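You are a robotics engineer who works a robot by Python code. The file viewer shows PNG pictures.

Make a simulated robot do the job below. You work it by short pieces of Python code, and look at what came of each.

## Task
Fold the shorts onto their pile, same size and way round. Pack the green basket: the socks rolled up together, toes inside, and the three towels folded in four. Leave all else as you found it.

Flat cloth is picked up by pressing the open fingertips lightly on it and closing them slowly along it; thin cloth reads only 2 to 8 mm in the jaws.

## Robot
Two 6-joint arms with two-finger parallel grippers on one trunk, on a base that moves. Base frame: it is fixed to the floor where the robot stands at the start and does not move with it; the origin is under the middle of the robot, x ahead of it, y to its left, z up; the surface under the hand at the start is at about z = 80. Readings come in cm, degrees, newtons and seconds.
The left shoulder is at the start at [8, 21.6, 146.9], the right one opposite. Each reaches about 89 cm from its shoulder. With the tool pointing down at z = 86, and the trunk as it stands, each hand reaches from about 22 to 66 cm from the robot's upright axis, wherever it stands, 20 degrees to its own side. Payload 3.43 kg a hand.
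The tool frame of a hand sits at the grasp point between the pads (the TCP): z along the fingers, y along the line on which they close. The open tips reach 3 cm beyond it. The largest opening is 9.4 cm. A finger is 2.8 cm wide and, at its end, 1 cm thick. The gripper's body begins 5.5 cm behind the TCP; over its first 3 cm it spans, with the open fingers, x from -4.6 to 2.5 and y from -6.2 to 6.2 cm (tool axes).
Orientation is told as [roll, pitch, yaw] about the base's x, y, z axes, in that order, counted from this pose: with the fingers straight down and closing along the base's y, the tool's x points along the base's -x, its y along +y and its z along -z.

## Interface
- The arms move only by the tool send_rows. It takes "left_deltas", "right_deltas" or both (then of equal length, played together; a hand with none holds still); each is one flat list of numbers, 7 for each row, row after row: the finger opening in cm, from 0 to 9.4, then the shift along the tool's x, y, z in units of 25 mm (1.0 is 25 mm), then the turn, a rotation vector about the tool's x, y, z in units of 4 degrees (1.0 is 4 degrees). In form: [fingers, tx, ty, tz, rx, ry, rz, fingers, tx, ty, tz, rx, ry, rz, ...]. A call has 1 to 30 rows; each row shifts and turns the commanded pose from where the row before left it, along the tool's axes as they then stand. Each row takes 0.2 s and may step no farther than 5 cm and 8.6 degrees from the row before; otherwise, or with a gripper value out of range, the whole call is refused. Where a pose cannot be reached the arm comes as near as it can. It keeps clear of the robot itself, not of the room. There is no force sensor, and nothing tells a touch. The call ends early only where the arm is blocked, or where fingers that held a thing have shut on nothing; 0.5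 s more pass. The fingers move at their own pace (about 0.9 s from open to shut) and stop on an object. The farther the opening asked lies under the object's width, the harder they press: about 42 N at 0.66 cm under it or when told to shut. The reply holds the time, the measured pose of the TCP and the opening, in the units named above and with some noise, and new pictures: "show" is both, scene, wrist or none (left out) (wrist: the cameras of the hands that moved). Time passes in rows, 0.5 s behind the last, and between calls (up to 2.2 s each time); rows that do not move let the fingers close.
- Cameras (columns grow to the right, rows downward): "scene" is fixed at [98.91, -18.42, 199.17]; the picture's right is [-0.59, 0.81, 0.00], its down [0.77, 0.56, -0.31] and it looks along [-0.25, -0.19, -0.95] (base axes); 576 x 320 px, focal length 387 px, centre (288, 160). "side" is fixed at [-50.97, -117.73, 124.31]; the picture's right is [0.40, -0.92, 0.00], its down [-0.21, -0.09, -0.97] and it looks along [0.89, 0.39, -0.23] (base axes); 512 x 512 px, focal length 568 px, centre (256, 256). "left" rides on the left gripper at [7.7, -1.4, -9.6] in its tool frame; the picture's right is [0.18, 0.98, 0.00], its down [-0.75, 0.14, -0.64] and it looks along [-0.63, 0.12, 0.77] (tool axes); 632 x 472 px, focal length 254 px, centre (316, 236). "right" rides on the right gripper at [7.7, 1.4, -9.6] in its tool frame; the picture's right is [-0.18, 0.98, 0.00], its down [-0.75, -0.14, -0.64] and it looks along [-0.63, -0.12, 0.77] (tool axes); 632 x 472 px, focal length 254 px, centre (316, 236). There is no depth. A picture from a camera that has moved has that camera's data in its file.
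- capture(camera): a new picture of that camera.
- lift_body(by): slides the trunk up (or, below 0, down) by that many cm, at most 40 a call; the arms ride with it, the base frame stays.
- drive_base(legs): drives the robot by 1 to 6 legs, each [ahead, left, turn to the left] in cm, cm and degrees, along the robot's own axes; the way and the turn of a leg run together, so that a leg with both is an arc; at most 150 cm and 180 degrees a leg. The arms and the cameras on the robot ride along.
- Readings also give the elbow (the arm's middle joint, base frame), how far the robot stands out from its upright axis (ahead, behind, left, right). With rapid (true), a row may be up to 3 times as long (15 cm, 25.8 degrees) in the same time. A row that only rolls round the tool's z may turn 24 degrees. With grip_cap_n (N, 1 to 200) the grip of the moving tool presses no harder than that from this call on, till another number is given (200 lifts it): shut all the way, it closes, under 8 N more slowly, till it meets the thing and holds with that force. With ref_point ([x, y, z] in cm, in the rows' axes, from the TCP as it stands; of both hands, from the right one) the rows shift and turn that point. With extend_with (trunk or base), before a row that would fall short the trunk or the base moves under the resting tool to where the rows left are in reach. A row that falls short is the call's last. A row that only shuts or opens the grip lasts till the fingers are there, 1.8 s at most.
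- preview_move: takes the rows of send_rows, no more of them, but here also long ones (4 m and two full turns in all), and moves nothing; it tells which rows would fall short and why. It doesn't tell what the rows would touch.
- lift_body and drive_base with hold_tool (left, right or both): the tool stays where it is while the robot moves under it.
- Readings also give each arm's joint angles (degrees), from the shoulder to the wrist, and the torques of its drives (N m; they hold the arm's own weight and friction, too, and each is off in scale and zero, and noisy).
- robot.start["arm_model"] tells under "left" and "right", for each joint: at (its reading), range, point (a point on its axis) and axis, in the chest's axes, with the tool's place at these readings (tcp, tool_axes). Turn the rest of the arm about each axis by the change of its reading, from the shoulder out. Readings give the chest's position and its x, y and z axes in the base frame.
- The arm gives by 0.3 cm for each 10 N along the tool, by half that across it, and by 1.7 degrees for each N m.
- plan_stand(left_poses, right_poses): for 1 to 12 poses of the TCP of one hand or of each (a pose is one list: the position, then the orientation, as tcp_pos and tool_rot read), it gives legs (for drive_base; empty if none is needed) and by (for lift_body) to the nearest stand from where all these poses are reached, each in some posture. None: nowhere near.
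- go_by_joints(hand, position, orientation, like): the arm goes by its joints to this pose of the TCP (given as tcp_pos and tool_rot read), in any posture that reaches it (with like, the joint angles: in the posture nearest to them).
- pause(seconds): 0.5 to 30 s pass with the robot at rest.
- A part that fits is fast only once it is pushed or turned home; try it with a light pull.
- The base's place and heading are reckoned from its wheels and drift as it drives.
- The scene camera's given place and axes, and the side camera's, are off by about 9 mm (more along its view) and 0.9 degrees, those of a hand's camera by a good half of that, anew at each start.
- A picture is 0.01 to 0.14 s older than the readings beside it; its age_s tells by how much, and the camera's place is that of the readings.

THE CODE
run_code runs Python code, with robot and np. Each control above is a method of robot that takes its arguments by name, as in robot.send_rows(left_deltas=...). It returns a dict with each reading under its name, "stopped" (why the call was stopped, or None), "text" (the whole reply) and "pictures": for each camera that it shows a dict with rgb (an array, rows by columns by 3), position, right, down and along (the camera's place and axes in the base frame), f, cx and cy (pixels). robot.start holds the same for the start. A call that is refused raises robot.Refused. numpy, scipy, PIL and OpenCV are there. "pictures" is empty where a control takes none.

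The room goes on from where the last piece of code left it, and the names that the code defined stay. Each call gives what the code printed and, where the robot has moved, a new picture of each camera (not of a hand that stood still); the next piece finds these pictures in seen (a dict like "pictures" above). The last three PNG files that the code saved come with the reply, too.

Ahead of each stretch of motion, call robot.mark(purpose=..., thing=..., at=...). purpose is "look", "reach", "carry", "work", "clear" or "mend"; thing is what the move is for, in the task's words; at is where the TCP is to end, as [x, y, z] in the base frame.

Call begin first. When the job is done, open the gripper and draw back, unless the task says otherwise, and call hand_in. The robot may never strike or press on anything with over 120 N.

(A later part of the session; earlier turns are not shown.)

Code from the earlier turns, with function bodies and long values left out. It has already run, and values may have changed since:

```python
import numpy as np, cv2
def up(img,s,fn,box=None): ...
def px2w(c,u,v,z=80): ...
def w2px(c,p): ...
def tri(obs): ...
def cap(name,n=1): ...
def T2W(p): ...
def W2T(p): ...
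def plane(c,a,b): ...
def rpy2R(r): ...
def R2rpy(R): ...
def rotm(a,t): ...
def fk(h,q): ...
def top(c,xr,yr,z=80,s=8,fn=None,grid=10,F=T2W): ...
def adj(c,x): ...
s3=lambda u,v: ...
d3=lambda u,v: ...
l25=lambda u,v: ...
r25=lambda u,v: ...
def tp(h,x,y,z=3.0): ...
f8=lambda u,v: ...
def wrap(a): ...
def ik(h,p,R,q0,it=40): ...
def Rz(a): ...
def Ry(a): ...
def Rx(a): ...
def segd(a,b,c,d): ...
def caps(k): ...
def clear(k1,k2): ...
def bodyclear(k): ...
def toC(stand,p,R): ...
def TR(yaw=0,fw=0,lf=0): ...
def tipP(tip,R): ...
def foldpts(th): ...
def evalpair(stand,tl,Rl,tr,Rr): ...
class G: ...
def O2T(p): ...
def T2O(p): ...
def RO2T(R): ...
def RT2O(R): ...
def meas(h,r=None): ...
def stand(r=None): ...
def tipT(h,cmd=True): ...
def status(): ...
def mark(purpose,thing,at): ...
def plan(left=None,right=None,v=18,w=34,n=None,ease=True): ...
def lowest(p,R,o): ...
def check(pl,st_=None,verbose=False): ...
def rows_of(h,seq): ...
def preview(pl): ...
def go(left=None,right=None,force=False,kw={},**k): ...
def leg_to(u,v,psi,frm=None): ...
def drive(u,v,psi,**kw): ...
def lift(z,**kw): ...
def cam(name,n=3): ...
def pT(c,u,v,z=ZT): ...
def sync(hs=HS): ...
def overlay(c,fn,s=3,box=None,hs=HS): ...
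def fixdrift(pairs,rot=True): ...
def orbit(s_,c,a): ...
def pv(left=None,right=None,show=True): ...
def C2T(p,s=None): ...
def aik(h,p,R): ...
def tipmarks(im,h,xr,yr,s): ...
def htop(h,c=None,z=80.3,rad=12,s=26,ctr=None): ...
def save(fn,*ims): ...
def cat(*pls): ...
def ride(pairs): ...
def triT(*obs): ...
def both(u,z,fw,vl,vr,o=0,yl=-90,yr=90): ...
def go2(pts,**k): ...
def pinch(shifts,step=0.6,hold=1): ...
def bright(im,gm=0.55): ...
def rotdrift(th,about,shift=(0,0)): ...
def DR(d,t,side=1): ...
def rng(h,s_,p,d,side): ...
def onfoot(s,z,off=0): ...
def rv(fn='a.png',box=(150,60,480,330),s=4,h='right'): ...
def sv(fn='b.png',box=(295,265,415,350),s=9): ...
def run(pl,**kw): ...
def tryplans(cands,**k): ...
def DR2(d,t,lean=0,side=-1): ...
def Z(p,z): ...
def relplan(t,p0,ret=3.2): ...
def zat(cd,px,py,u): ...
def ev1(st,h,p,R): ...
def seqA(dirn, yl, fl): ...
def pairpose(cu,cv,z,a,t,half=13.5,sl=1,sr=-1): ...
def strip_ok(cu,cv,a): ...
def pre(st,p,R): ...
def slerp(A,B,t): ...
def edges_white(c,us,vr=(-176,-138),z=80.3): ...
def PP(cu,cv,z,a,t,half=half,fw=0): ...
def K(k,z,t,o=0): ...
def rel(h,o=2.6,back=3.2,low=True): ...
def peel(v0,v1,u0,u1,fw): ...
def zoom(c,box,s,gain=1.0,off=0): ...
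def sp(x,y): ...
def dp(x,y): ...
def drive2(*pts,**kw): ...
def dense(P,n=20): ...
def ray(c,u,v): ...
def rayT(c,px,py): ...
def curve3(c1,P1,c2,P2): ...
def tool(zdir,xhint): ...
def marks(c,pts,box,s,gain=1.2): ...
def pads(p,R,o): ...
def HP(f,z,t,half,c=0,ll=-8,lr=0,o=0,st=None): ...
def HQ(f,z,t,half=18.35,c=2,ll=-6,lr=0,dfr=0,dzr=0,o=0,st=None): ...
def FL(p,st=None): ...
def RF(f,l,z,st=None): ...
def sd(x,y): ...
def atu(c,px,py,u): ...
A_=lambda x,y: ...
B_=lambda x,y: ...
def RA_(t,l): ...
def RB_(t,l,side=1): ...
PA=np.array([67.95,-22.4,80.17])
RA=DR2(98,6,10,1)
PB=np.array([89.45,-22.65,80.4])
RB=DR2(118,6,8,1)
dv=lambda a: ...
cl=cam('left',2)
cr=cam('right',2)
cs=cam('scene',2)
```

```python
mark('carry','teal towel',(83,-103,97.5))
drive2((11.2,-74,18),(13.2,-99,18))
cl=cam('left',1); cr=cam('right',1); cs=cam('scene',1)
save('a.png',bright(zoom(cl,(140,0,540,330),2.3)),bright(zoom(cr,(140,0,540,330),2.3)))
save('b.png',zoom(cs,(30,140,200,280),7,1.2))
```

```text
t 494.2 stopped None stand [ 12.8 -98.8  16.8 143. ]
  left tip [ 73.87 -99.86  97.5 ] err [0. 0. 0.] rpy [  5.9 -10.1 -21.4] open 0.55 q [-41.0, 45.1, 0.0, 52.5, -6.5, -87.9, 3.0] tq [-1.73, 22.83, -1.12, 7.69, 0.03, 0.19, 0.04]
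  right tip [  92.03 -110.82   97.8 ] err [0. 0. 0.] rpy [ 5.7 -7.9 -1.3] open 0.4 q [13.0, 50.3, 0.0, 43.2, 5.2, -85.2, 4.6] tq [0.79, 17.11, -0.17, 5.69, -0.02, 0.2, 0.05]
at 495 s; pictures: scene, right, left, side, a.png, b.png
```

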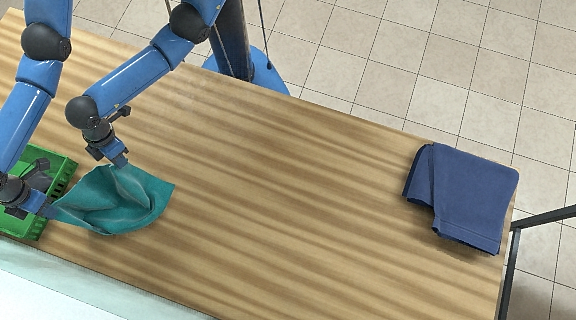

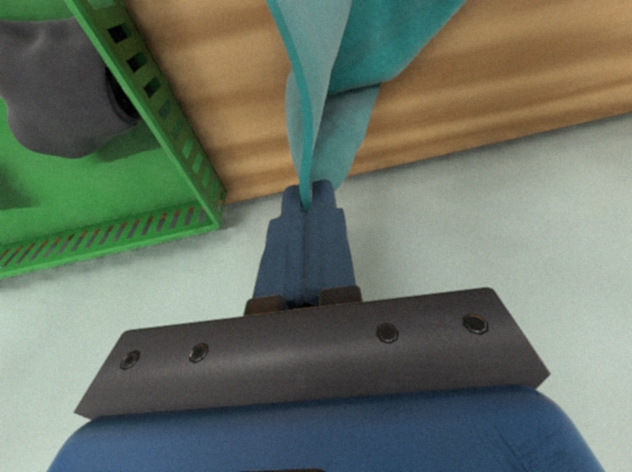

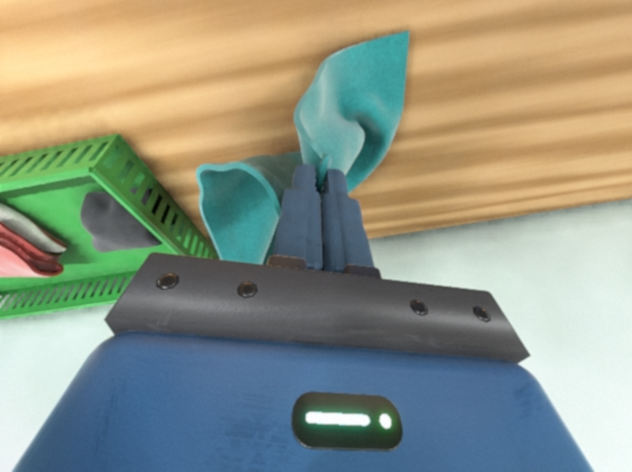

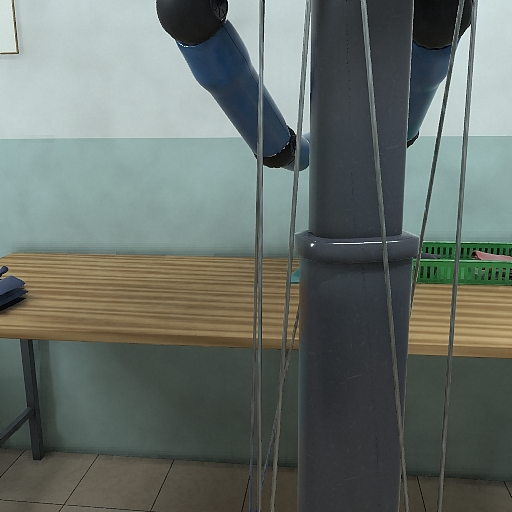

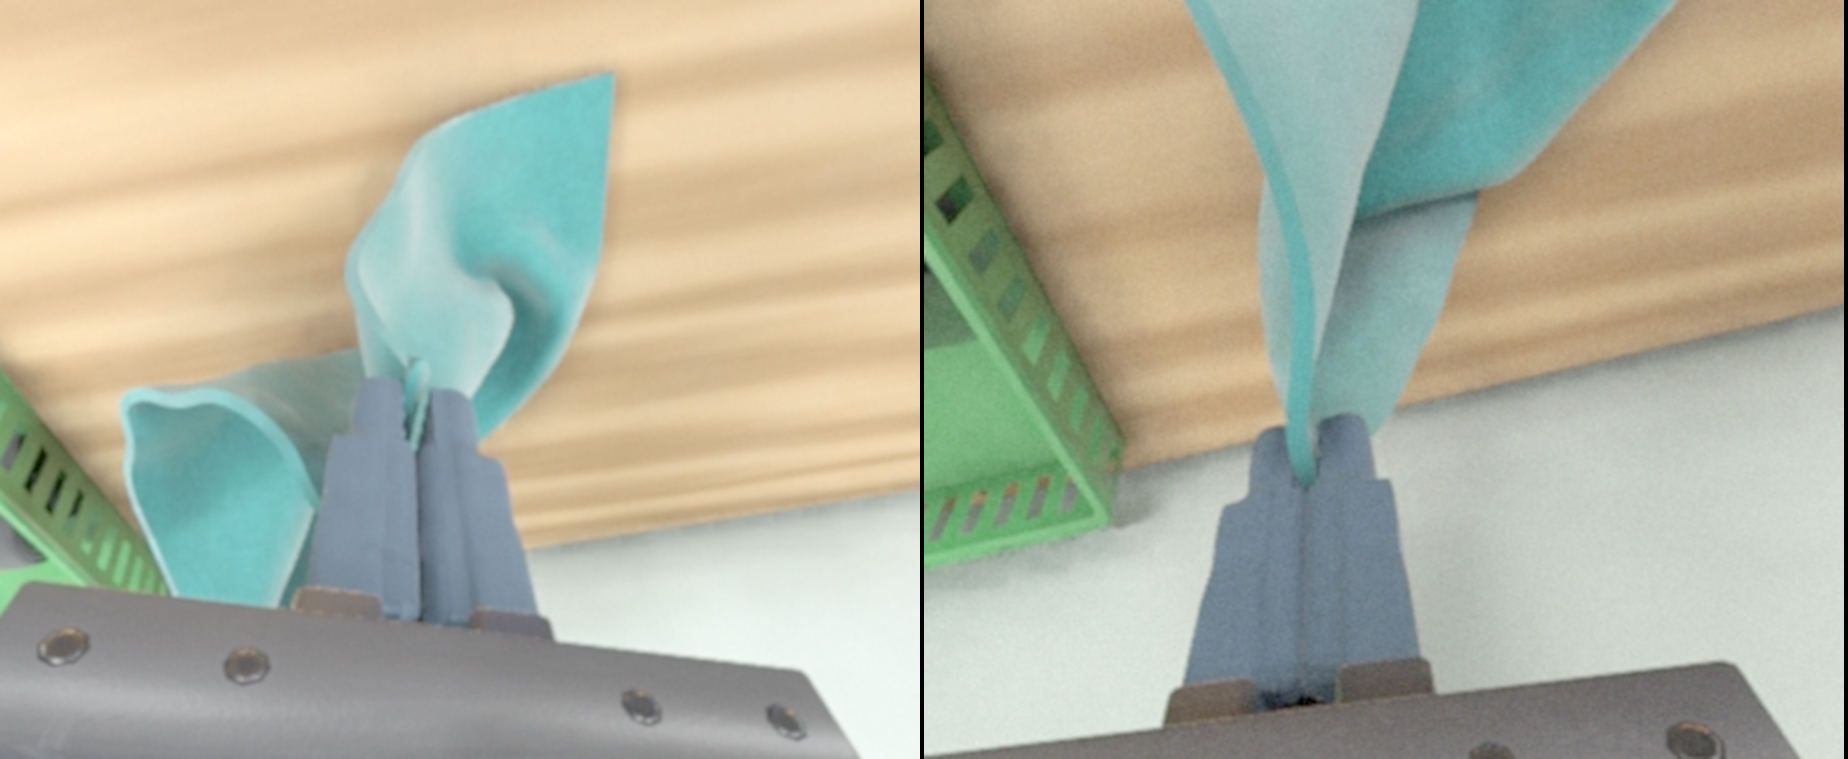

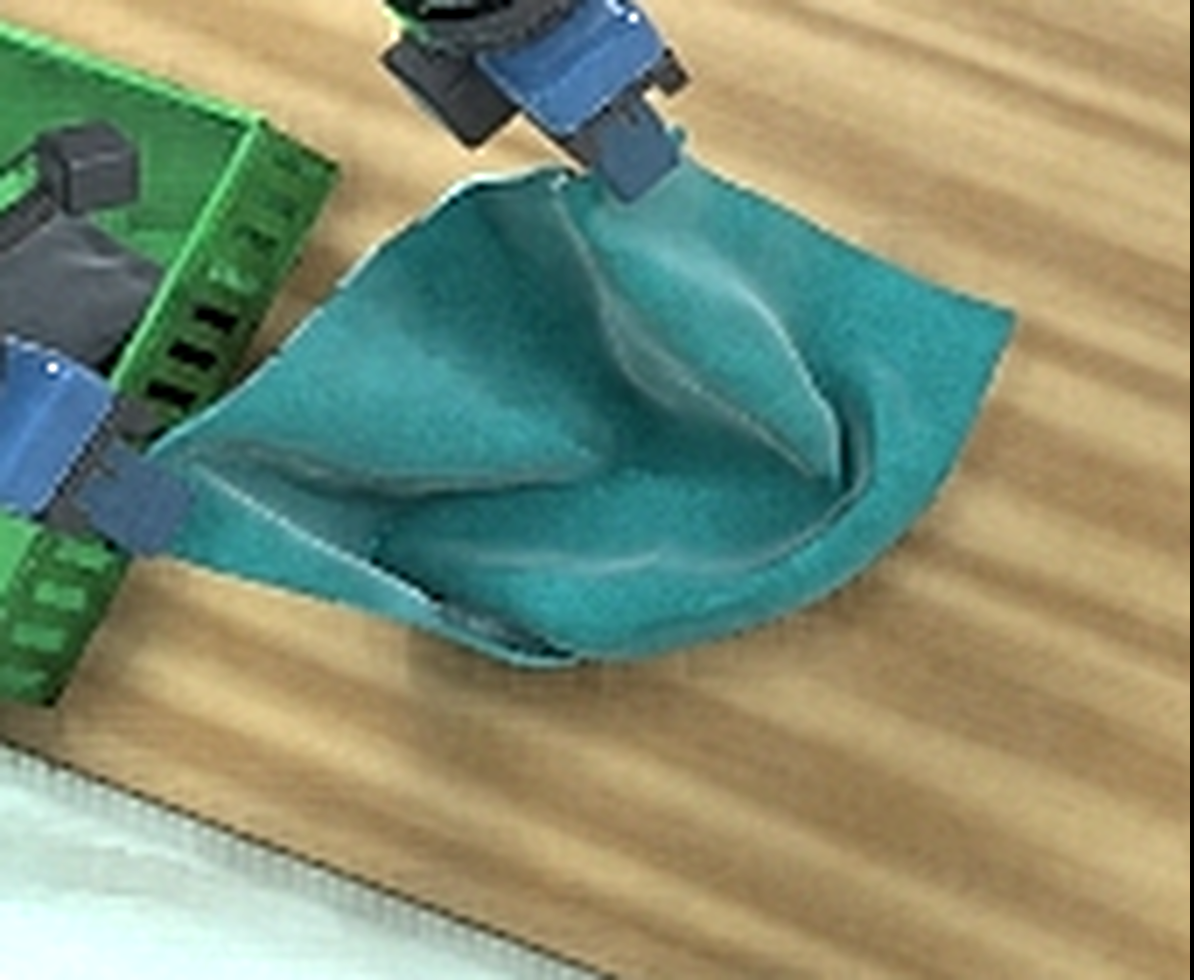

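```python
def HT(f,z,t,half=16,c=0,ll=6,lr=13,dfr=0,dzr=0,o=0):
    s=stand(); a=s[2]
    return (RF(f,c+half,z),DR2(a,t,ll,1),o),(RF(f+dfr,c-half+0,z+dzr),DR2(a,t,lr,1),o)
for args in [(59,108,24,14.5),(58,106,22,16.5),(56,103,20,16.5),(52,100.3,18,16.5),(46,96.5,16,16.5),(41,92.5,12,16.5),(40,90.5,8,16.5),(44,89.5,-4,16.5),(48,86.5,-16,16.5),(50.5,82.3,-25,16.5),(52.5,86,-22,16.5),(54,82.3,-28,16.5),(56,86,-25,16.5)]:
    a,b=HT(*args); e=evalpair(stand(),a[0],a[1],b[0],b[1]); print(args,np.round(e[:4],1),e[4].round(0),e[5].round(0))
```

```text
(59, 108, 24, 14.5) [ 6.3  5.3 13.2 12.2] [  -7.   20.    0.  113.    3. -109.  -81.] [ -16.   22.    0.  110.  -19. -110.   93.]
(58, 106, 22, 16.5) [ 6.7  5.9 17.1 11.7] [  -4.   18.    0.  113.    4. -108.  -83.] [ -14.   19.    0.  110.  -18. -109.   92.]
(56, 103, 20, 16.5) [ 8.4  7.3 17.1 10.3] [  -4.   14.    0.  113.    4. -107.  -83.] [ -14.   16.    0.  110.  -18. -108.   94.]
(52, 100.3, 18, 16.5) [ 9.   7.3 17.1  8.1] [  -4.    8.    0.  117.    5. -106.  -83.] [ -15.    9.    0.  114.  -18. -108.   96.]
(46, 96.5, 16, 16.5) [12.2  9.3 17.1  5.2] [  -5.   -2.    0.  122.    5. -103.  -83.] [ -18.   -0.    0.  119.  -18. -106.   99.]
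(41, 92.5, 12, 16.5) [15.1 11.  17.   3.2] [  -5.  -10.    0.  122.    5. -100.  -83.] [ -20.   -7.    0.  119.  -17. -104.  103.]
(40, 90.5, 8, 16.5) [14.3 10.2 17.   3.3] [  -5.   -9.    0.  119.    5. -101.  -83.] [ -20.   -7.    0.  116.  -15. -105.  104.]
(44, 89.5, -4, 16.5) [ 4.6  2.4 17.   7.1] [  -4.    4.    0.  103.    7. -110.  -84.] [ -15.    6.    0.  100.  -12. -113.  102.]
(48, 86.5, -16, 16.5) [ 3.9  2.8 17.1 12. ] [  -3.   18.    0.   78.    7. -111.  -86.] [ -12.   20.    0.   74.   -9. -112.  102.]
(50.5, 82.3, -25, 16.5) [13.4  8.8 17.2 18.3] [  -3.   32.    0.   45.    7. -102.  -88.] [ -11.   35.    0.   38.   -7. -101.  104.]
(52.5, 86, -22, 16.5) [ 8.1  8.2 17.1 17.8] [  -3.   31.    0.   54.    7. -107.  -87.] [ -11.   34.    0.   49.   -8. -107.  102.]
(54, 82.3, -28, 16.5) [ -6.8 -11.1  17.2  23.9] [ -3.  49.   0.  13.   7. -90. -90.] [-10.  49.   0.  13.  -7. -92. 104.]
(56, 86, -25, 16.5) [ 1.1 -3.2 17.2 24.9] [ -3.  48.   0.  22.   7. -95. -89.] [-10.  52.   0.  13.  -7. -92. 104.]
at 495 s; pictures: none, as the robot has not moved
```

```python
a,b=HT(59,107.5,24,14.8)
pL,RL=tipT('left'); pR,RR=tipT('right')
mL=(pL*0.5+a[0]*0.5+[0,0,1.5],slerp(RL,a[1],0.5),0); mR=(pR*0.5+b[0]*0.5+[0,0,1.5],slerp(RR,b[1],0.5),0)
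mark('work','teal towel',(a[0]+b[0])/2)
go2([(mL,mR),(a,b)],v=13,w=30); status()
cs=cam('scene',1); cl=cam('left',1); cr=cam('right',1); cd=cam('side',1)
save('a.png',bright(zoom(cl,(140,0,540,330),2.3)),bright(zoom(cr,(140,0,540,330),2.3)))
save('b.png',zoom(cs,(80,90,280,220),5,1.2),zoom(cd,(180,160,360,300),5,1.4))
```

```text
rows 16 min [margL margR arms bodyL bodyR tip elbow] [ 7.1  6.   4.2 11.8 12.1 17.5 30.1] at [14 15  0  7 15  0 15] max dq 8.0
t 499.2 stopped None stand [ 12.8 -99.2  16.8 143. ]
  left tip [ 65.06 -67.91 107.63] err [ 0.07 -0.32  0.13] rpy [ 24.1  -5.8 -73.4] open 0.55 q [-6.2, 20.0, 0.0, 112.7, 3.0, -108.1, -81.2] tq [-1.11, 15.93, -0.69, 6.61, 0.12, 0.5, 0.07]
  right tip [ 73.56 -96.03 107.58] err [-0.   -0.11  0.08] rpy [ 24.2 -12.7 -73.3] open 0.39 q [-15.8, 21.3, 0.0, 109.5, -18.8, -109.0, 93.5] tq [0.06, 11.44, -0.21, 4.93, -0.28, 0.6, 0.04]
at 500 s; pictures: scene, right, left, side, a.png, b.png
```

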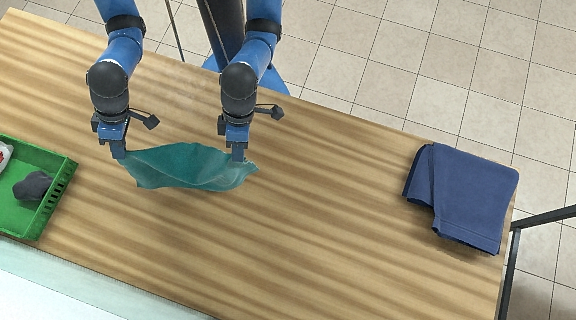

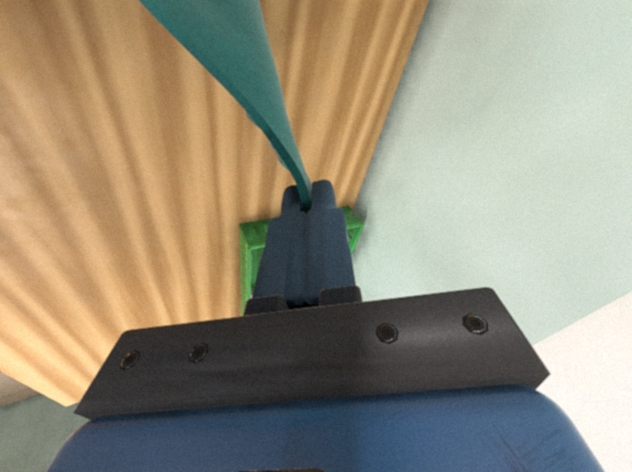

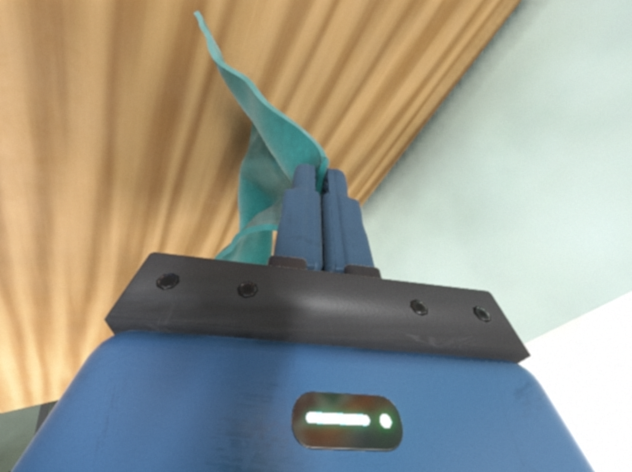

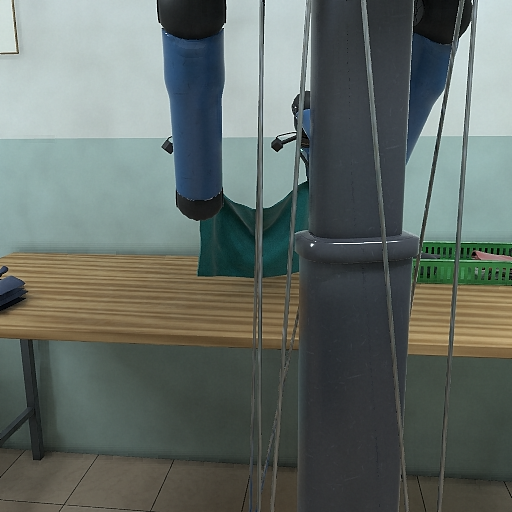

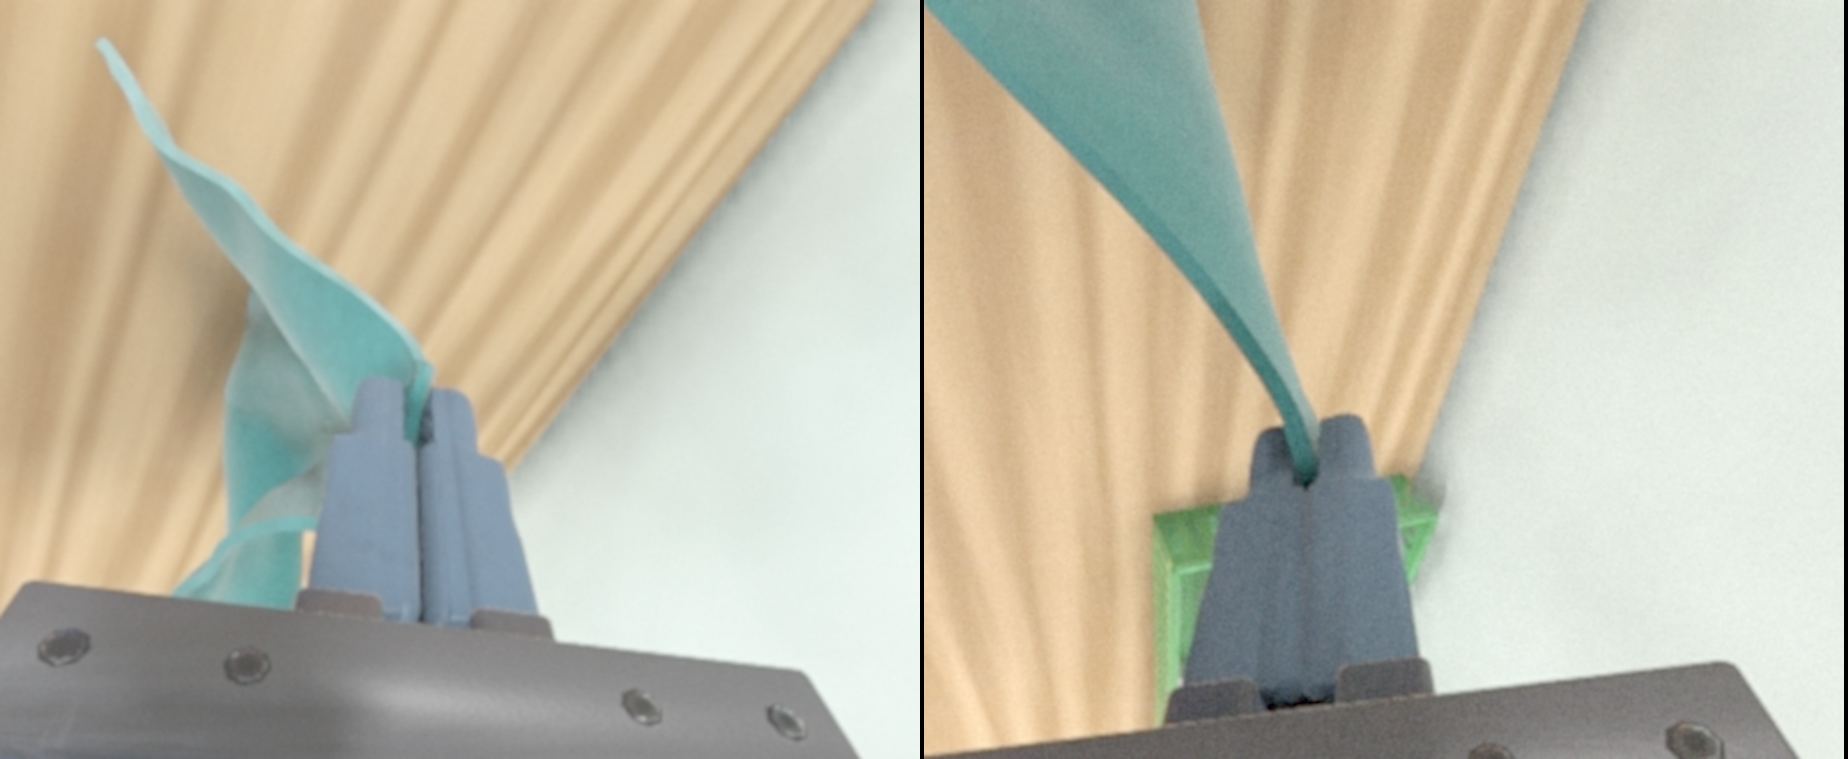

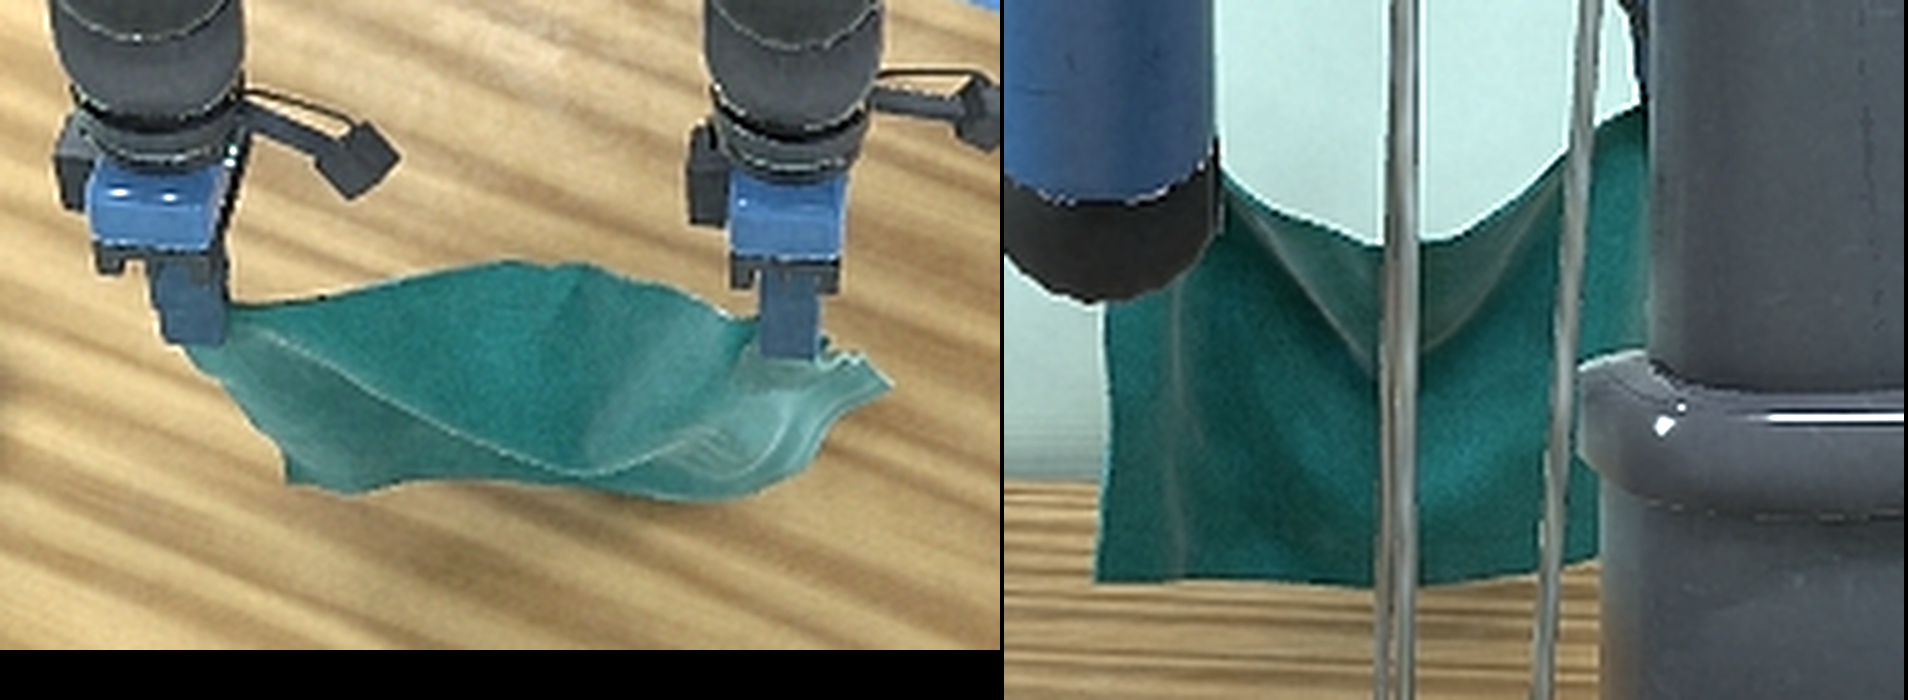

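```python
P1=[(80+x/5,90+y/5) for x,y in [(235,304),(300,302),(370,290),(440,272),(510,261),(590,265),(670,287),(735,318)]]
P2=[(180+(x-1004)/5,160+y/5) for x,y in [(1100,90),(1160,130),(1222,172),(1290,218),(1375,244),(1450,240),(1510,195),(1565,148),(1640,103),(1680,95)]]
curve3(cs,P1,cd,P2)
print(tipT('right')[0],tipT('left')[0])
print('BL',triT((cs,80+892/5,90+385/5),(cd,180+(1096-1004)/5,160+582/5),(cl,140+100/2.3,40/2.3)))
print('BR',[pT(cs,80+288/5,90+483/5,z).round(1) for z in (85,87,89)])
```

```text
[127.  150.8] [(8.0, [72.8, -93.1, 109.0], 0.01)]
[140.  150.4] [(7.4, [71.4, -90.8, 107.7], 0.04)]
[154. 148.] [(6.7, [69.4, -88.4, 106.2], 0.08)]
[168.  144.4] [(5.9, [66.9, -86.2, 104.5], 0.05)]
[182.  142.2] [(5.0, [64.7, -83.7, 102.8], 0.06)]
[198. 143.] [(4.0, [63.5, -79.7, 102.6], 0.02)]
[214.  147.4] [(2.9, [63.7, -74.8, 104.1], 0.06)]
[227.  153.6] [(1.6, [64.9, -70.3, 106.9], 0.05)]
[ 73.56771437 -95.92033113 107.5       ] [ 64.99542759 -67.58879571 107.5       ]
BL (array([ 59.6, -65.6,  85. ]), [array([-0.6, -1.2]), array([1.9, 0. ]), array([ 3.5, -8.7])])
BR [array([ 77.7, -97.5,  85. ]), array([ 77.9, -96.6,  87. ]), array([ 78.1, -95.7,  89. ])]
at 500 s; pictures: none, as the robot has not moved
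```

```python
a,b=HT(58,105.5,22,16.75,ll=3,lr=11)
mark('work','teal towel',(a[0]+b[0])/2)
go2([(a,b)],v=5); status()
for i in range(2): cs=cam('scene',1)
cl=cam('left',1); cr=cam('right',1); cd=cam('side',1)
save('a.png',bright(zoom(cl,(140,0,540,330),2.3)),bright(zoom(cr,(140,0,540,330),2.3)))
save('b.png',zoom(cs,(80,90,280,220),5,1.2),zoom(cd,(180,160,360,300),5,1.4))
```

```text
rows 6 min [margL margR arms bodyL bodyR tip elbow] [ 7.1  6.1 14.1 12.5 11.7 24.9 29.6] at [2 0 0 5 5 5 5] max dq 1.0
t 502.0 stopped None stand [ 12.8 -99.2  16.8 143. ]
  left tip [ 63.5  -66.71 105.57] err [ 0.02 -0.34  0.07] rpy [ 21.9  -3.1 -73.1] open 0.55 q [-5.5, 18.0, 0.0, 112.3, 0.8, -108.2, -83.4] tq [-1.39, 15.16, -0.92, 6.94, 0.04, 0.46, 0.08]
  right tip [ 73.17 -98.52 105.5 ] err [ 0.   -0.08  0.  ] rpy [ 22.2 -11.1 -73.1] open 0.39 q [-12.2, 18.6, 0.0, 110.4, -15.5, -108.3, 92.4] tq [-0.16, 10.63, -0.15, 5.05, -0.29, 0.74, 0.03]
at 503 s; pictures: scene, right, left, side, a.png, b.png
```

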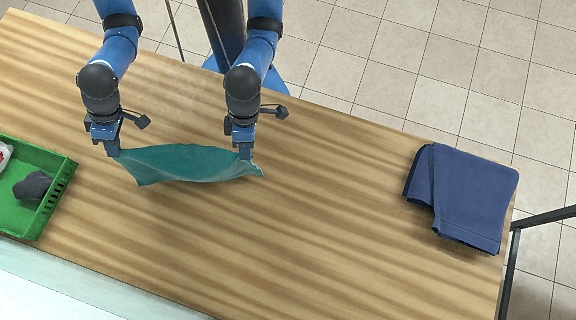

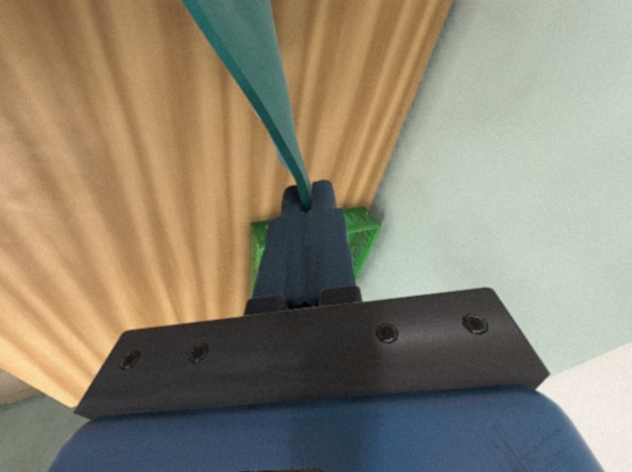

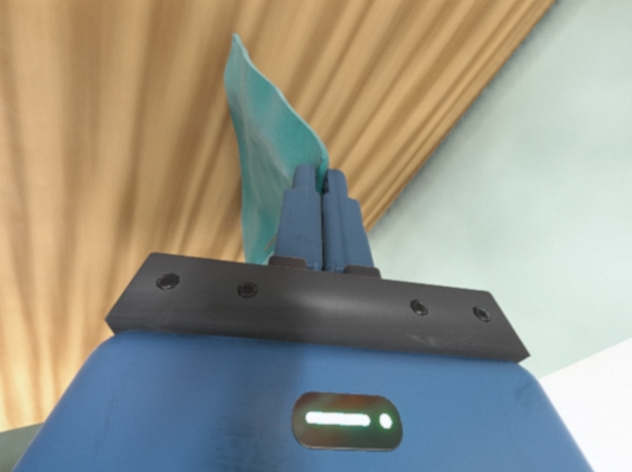

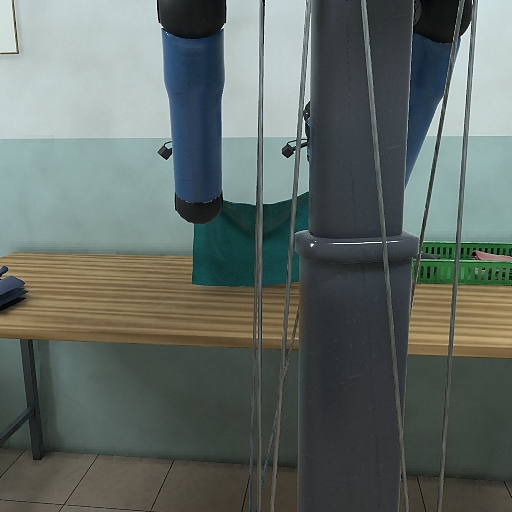

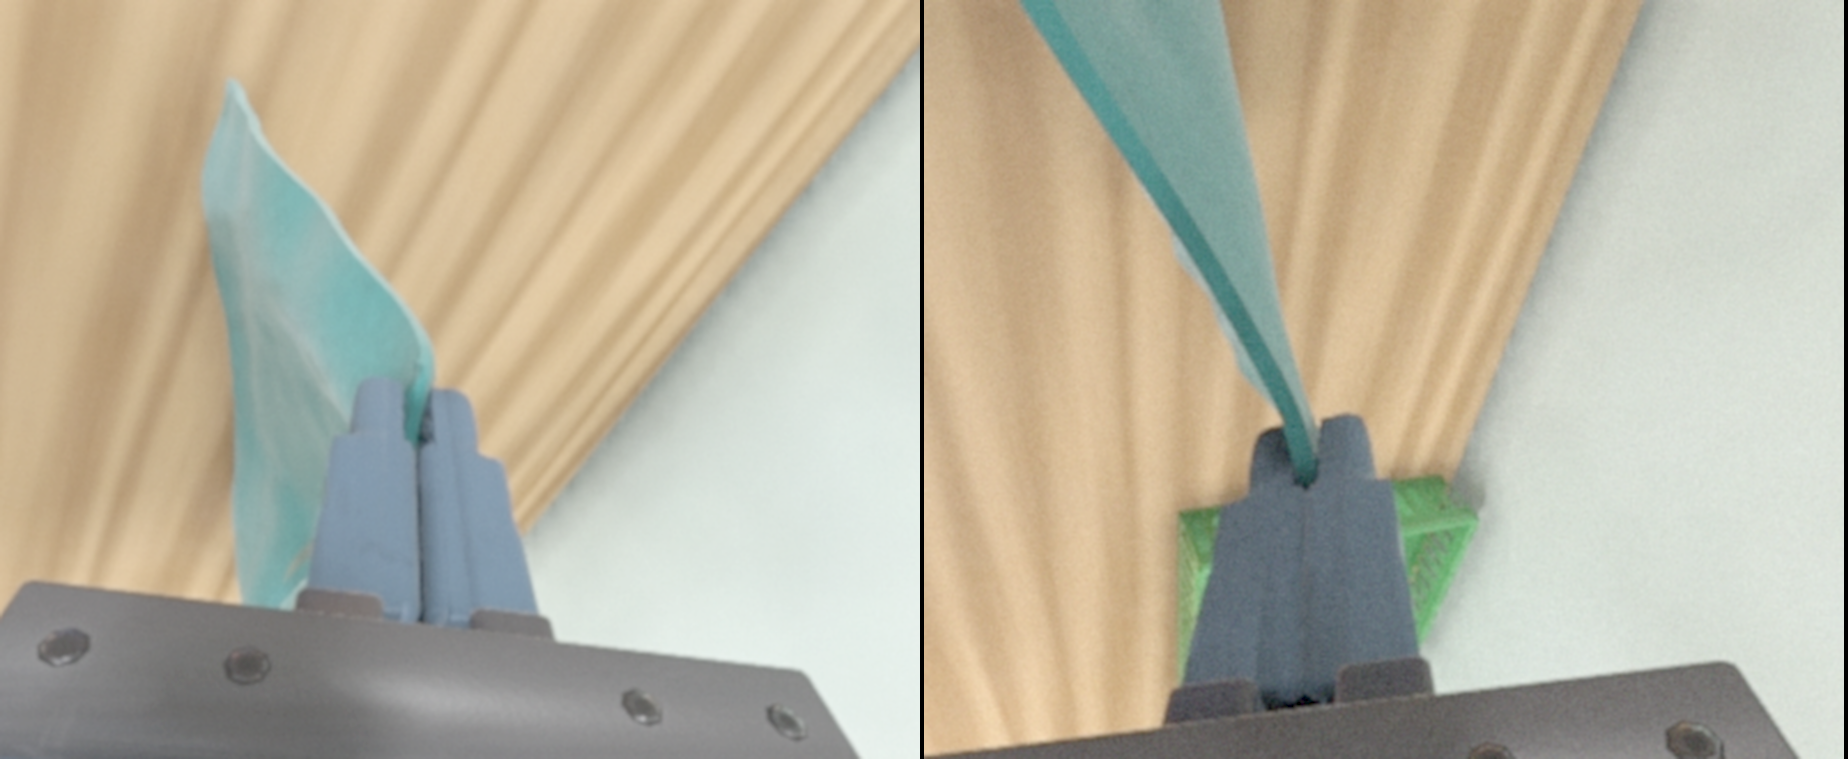

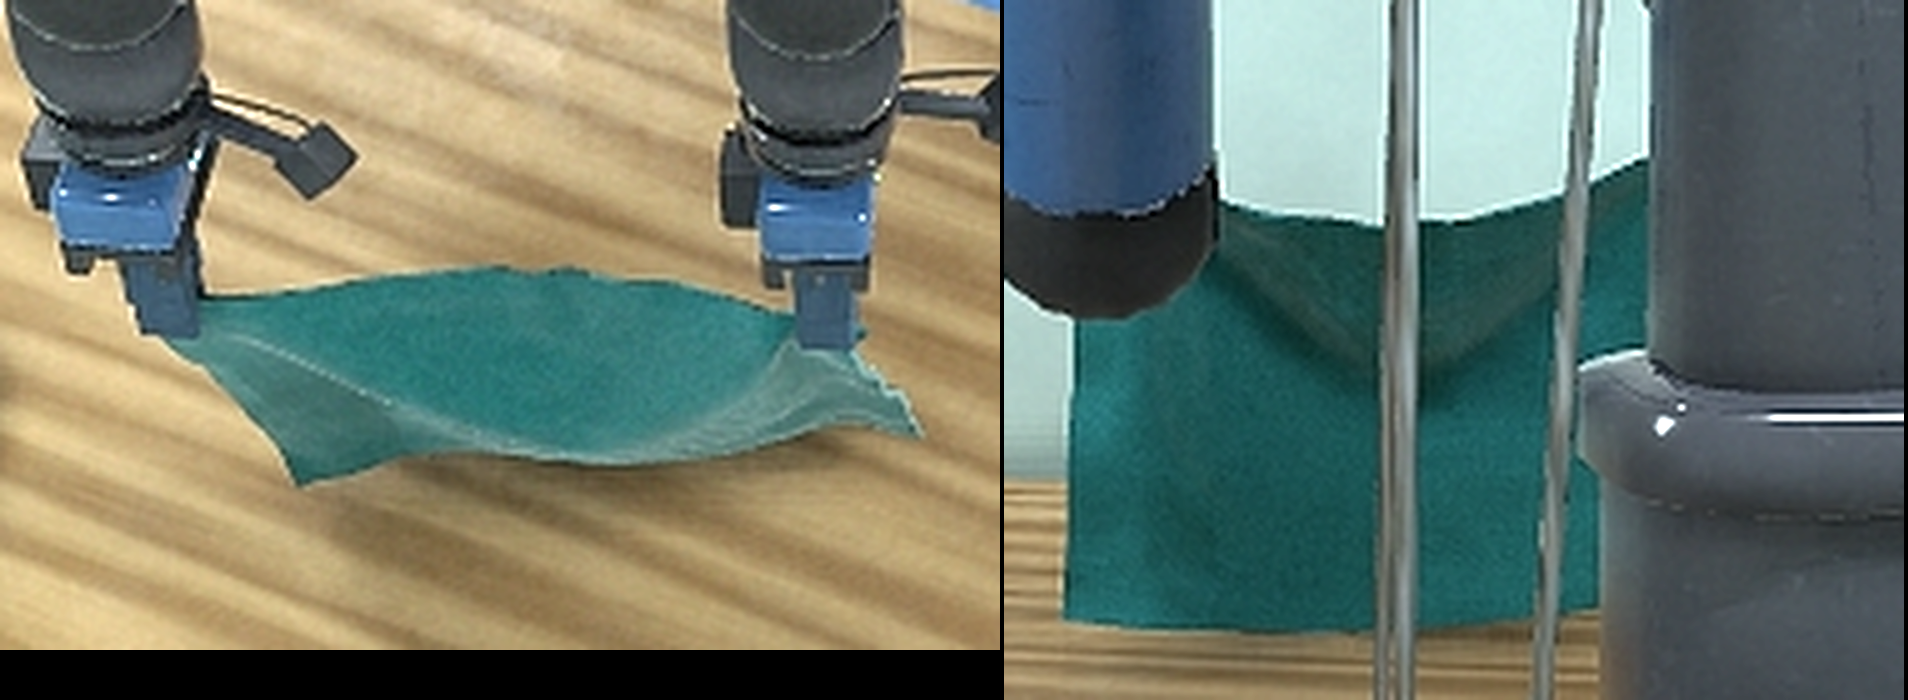

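```python
P1=[(80+x/5,90+y/5) for x,y in [(210,297),(280,293),(350,283),(420,273),(500,267),(580,272),(680,283),(750,305),(795,315)]]
P2=[(180+(x-1004)/5,160+y/5) for x,y in [(1080,150),(1150,180),(1222,203),(1300,215),(1380,226),(1460,222),(1520,205),(1590,183),(1645,158),(1700,138)]]
curve3(cs,P1,cd,P2)
print(tipT('right')[0],tipT('left')[0])
print('BL',triT((cs,80+922/5,90+436/5),(cd,180+(1064-1004)/5,160+620/5),(cl,140+232/2.3,80/2.3)))
print('BR',[pT(cs,80+302/5,90+487/5,z).round(1) for z in (82,83.5,85)])
print('bottom',[atu(cd,180+(x-1004)/5,160+y/5,u).tolist() for x,y,u in [(1200,628,65),(1370,632,67),(1590,607,70)]])
```

```text
[122.  149.4] [(8.8, [72.5, -95.6, 106.8], 0.07)]
[136.  148.6] [(7.8, [71.0, -92.8, 105.9], 0.07)]
[150.  146.6] [(6.9, [69.1, -90.1, 104.9], 0.09)]
[164.  144.6] [(6.1, [67.3, -87.3, 104.2], 0.09)]
[180.  143.4] [(5.0, [65.4, -83.8, 103.5], 0.04)]
[196.  144.4] [(4.0, [64.3, -79.8, 103.5], 0.09)]
[216.  146.6] [(2.6, [63.3, -74.3, 104.3], 0.03)]
[230. 151.] [(1.6, [63.5, -70.3, 105.1], 0.06)]
[239. 153.] [(0.9, [63.5, -67.7, 105.9], 0.02)]
[ 73.17231616 -98.43765435 105.5       ] [ 63.48212115 -66.36975575 105.5       ]
BL (array([ 61.9, -63. ,  82.3]), [array([-0.7,  0.3]), array([ 0.9, -0.4]), array([-1.2, -5.8])])
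BR [array([ 77.3, -98. ,  82. ]), array([ 77.5, -97.3,  83.5]), array([ 77.6, -96.6,  85. ])]
bottom [[65.0, -69.6, 81.0], [67.0, -78.7, 80.5], [70.0, -90.7, 81.3]]
at 503 s; pictures: none, as the robot has not moved
```

```python
kw=dict(ll=3,lr=10)
pts=[HT(55.3,104.5,22,17.15,**kw),HT(51.5,102.6,21,17.25,**kw),HT(46,98.9,19,17.25,**kw),HT(41.3,94.8,14,17.25,**kw),HT(39.6,92.6,9,17.25,**kw)]
mark('work','teal towel',(pts[-1][0][0]+pts[-1][1][0])/2)
go2(pts,v=11,w=24); status()
cs=cam('scene',3); cl=cam('left',2); cr=cam('right',2); cd=cam('side',2)
save('a.png',bright(zoom(cl,(140,0,632,330),1.9)),bright(zoom(cr,(140,0,632,330),1.9)))
save('b.png',zoom(cs,(90,70,290,200),6,1.2),zoom(cd,(180,200,320,320),5,1.4))
```

```text
rows 13 min [margL margR arms bodyL bodyR tip elbow] [ 6.9  6.3 17.6  3.2  3.8 12.2 26.5] at [ 1  2  0 11 11 12  8] max dq 3.0
t 506.7 stopped None stand [ 12.8 -99.2  16.8 143. ]
  left tip [ 45.72 -71.49  92.68] err [-0.01 -0.26  0.08] rpy [  8.8  -3.1 -73.4] open 0.55 q [-6.7, -9.7, 0.0, 123.2, 2.1, -104.3, -82.6] tq [-1.13, 7.25, -0.91, 7.95, 0.03, 0.01, 0.06]
  right tip [  55.67 -104.3    92.62] err [-0.04 -0.05  0.02] rpy [  9.3  -9.9 -73.1] open 0.4 q [-16.6, -8.5, 0.0, 121.4, -12.6, -106.2, 101.4] tq [0.66, 4.63, -0.19, 5.77, -0.18, 0.19, -0.03]
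at 507 s; pictures: scene, right, left, side, a.png, b.png
```

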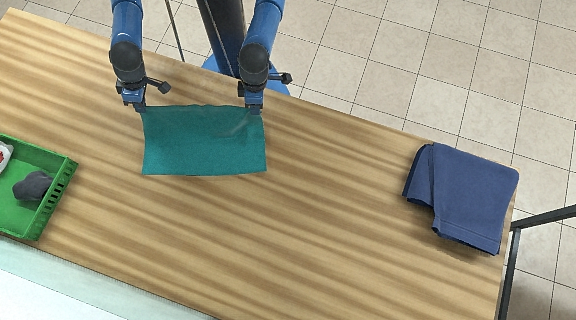

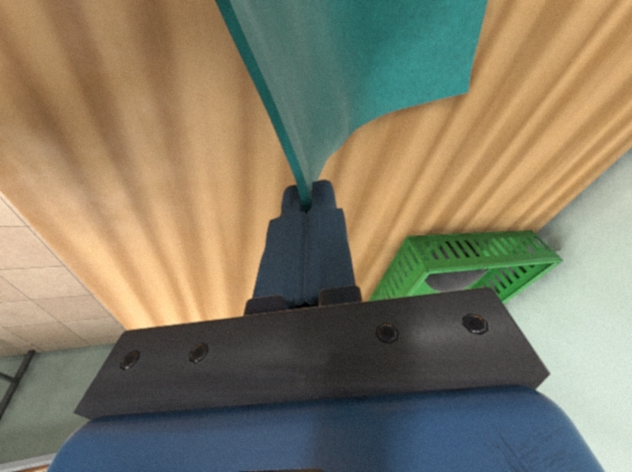

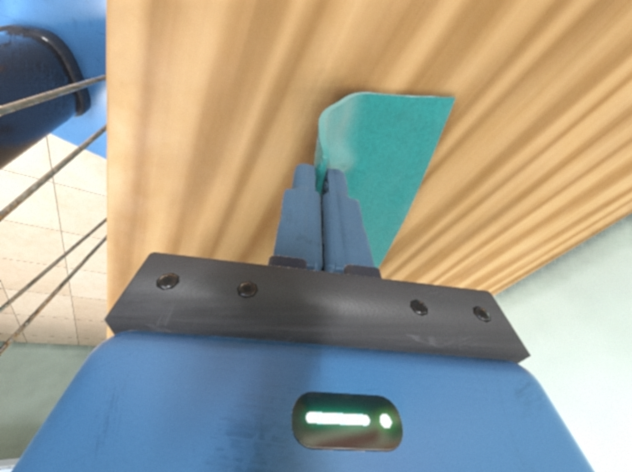

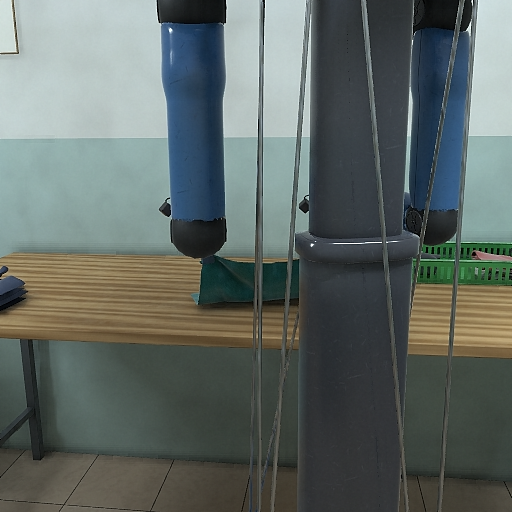

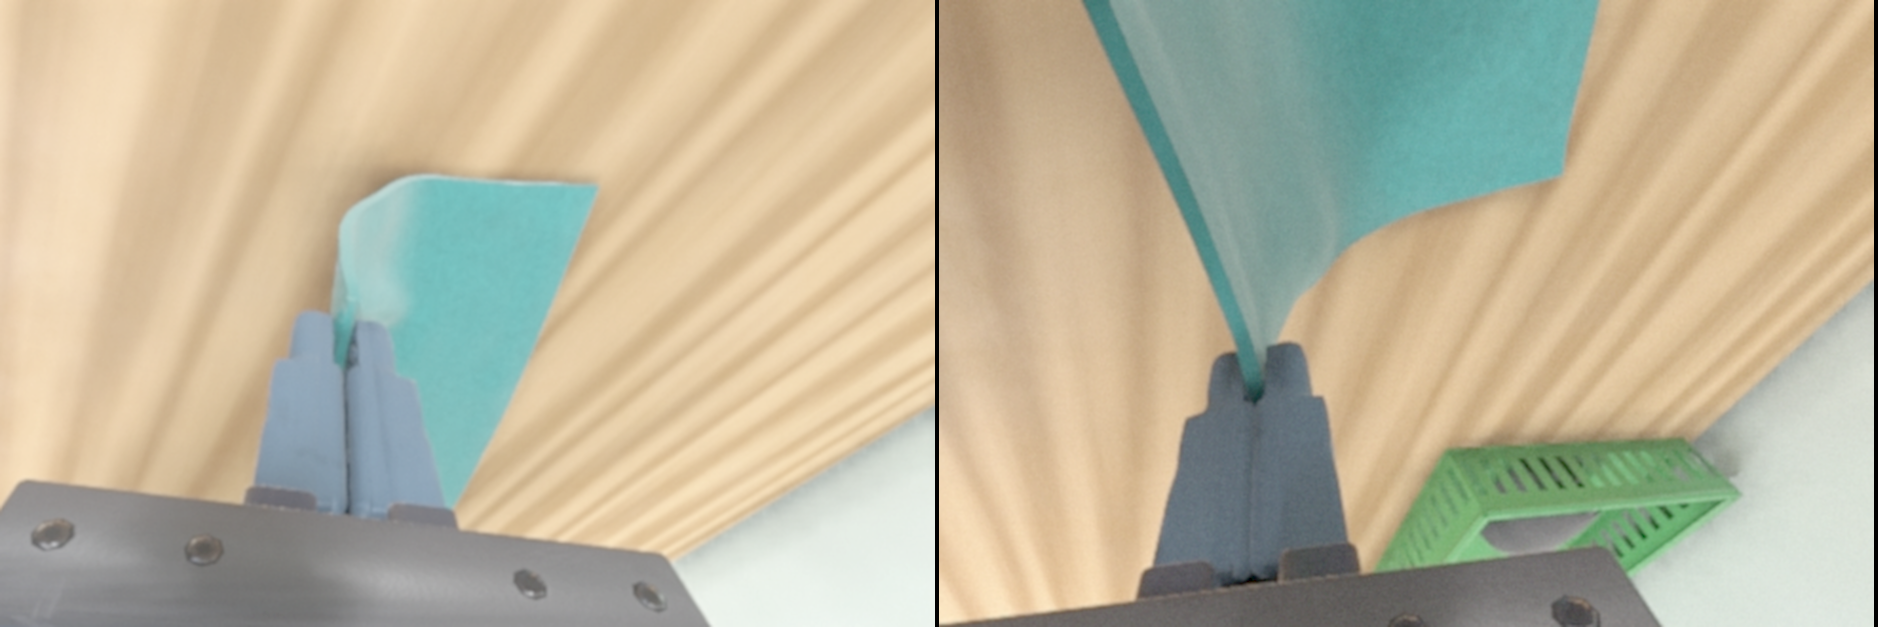

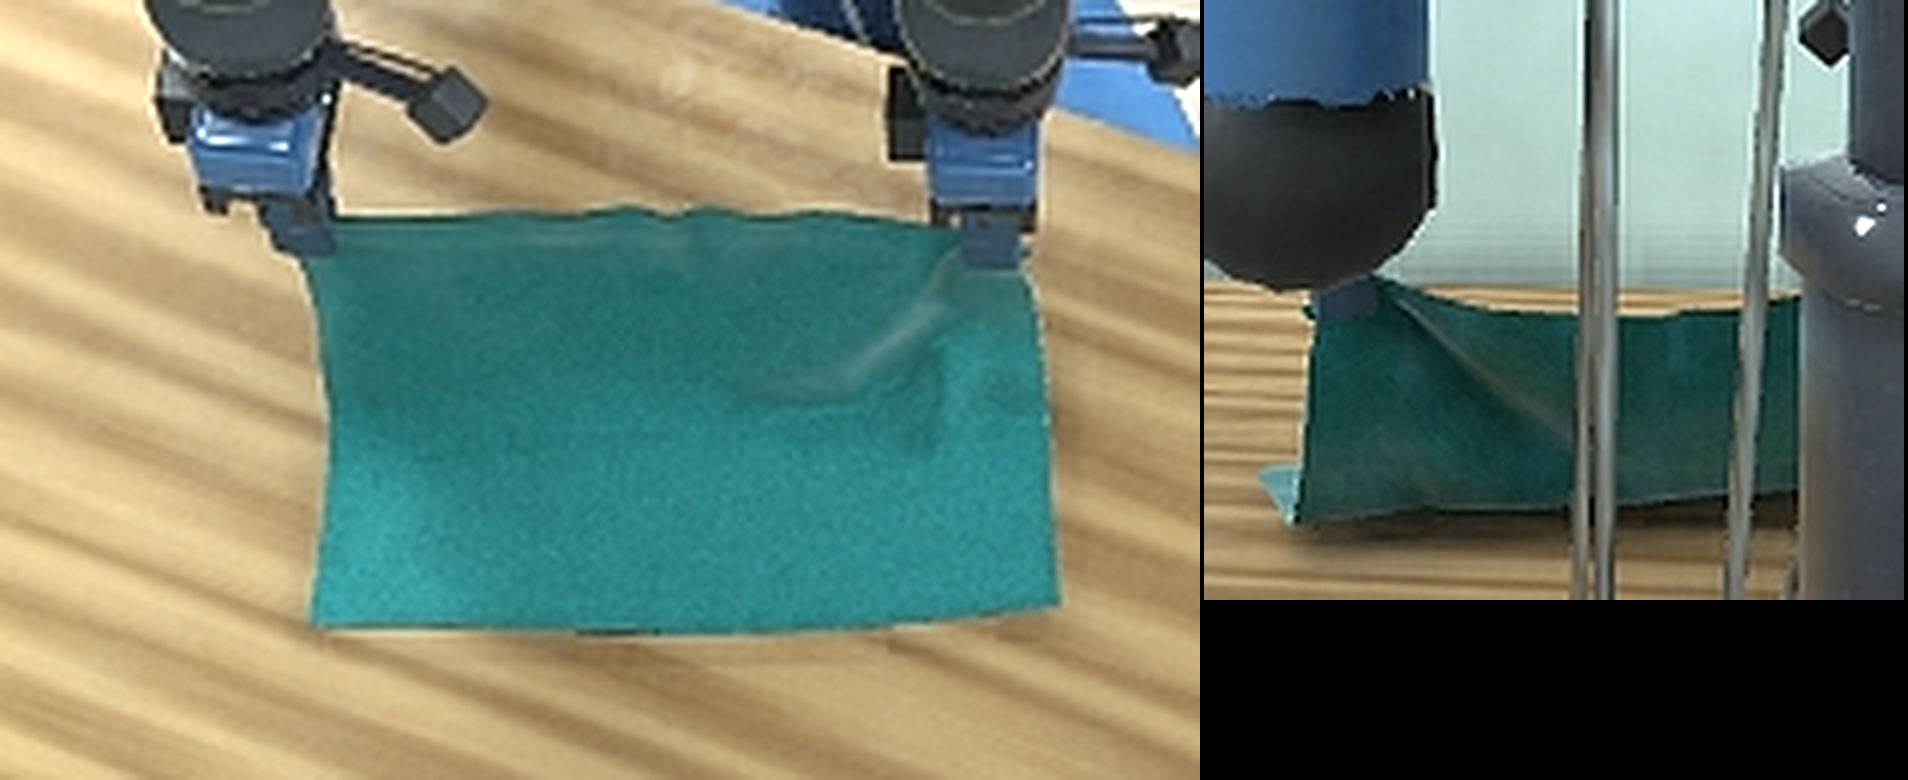

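```python
FLc=pT(cl,140+598/1.9,184/1.9,80.35); FRc=pT(cr,140+(1562-939)/1.9,175/1.9,80.35)
print('hand',FL(FLc),FL(FRc),'scene',[FL(pT(cs,90+x/6,70+y/6,80.35)) for x,y in [(1061,604),(850,627),(600,632),(312,626)]])
print('left side',[FL(pT(cl,140+x/1.9,y/1.9,80.35)) for x,y in [(520,181),(440,176)]],'right side',[FL(pT(cr,140+(x-939)/1.9,y/1.9,80.35)) for x,y in [(1480,195),(1420,210)]])
print(FL(tipT('left')[0]),FL(tipT('right')[0]))
print('basket',pT(cr,140+(1447-939)/1.9,449/1.9,80),pT(cr,140+(1741-939)/1.9,493/1.9,86.7))
save('a.png',bright(zoom(cl,(280,120,370,210),9)),zoom(cd,(190,245,225,275),24,1.6))
```

```text
hand [54.4 20.5] [ 56.7 -19.5] scene [array([54.6, 21.1]), array([56.4, 10.1]), array([57.2, -3.1]), array([ 57.5, -18.3])]
left side [array([50.2, 20. ]), array([46.1, 19.6])] right side [array([ 52.5, -19.4]), array([ 49.4, -19.4])]
[39.6 17.2] [ 39.6 -17.3]
basket [  75.51306525 -122.11315416   80.        ] [ 100.72240083 -122.405584     86.7       ]
at 507 s; pictures: a.png
```

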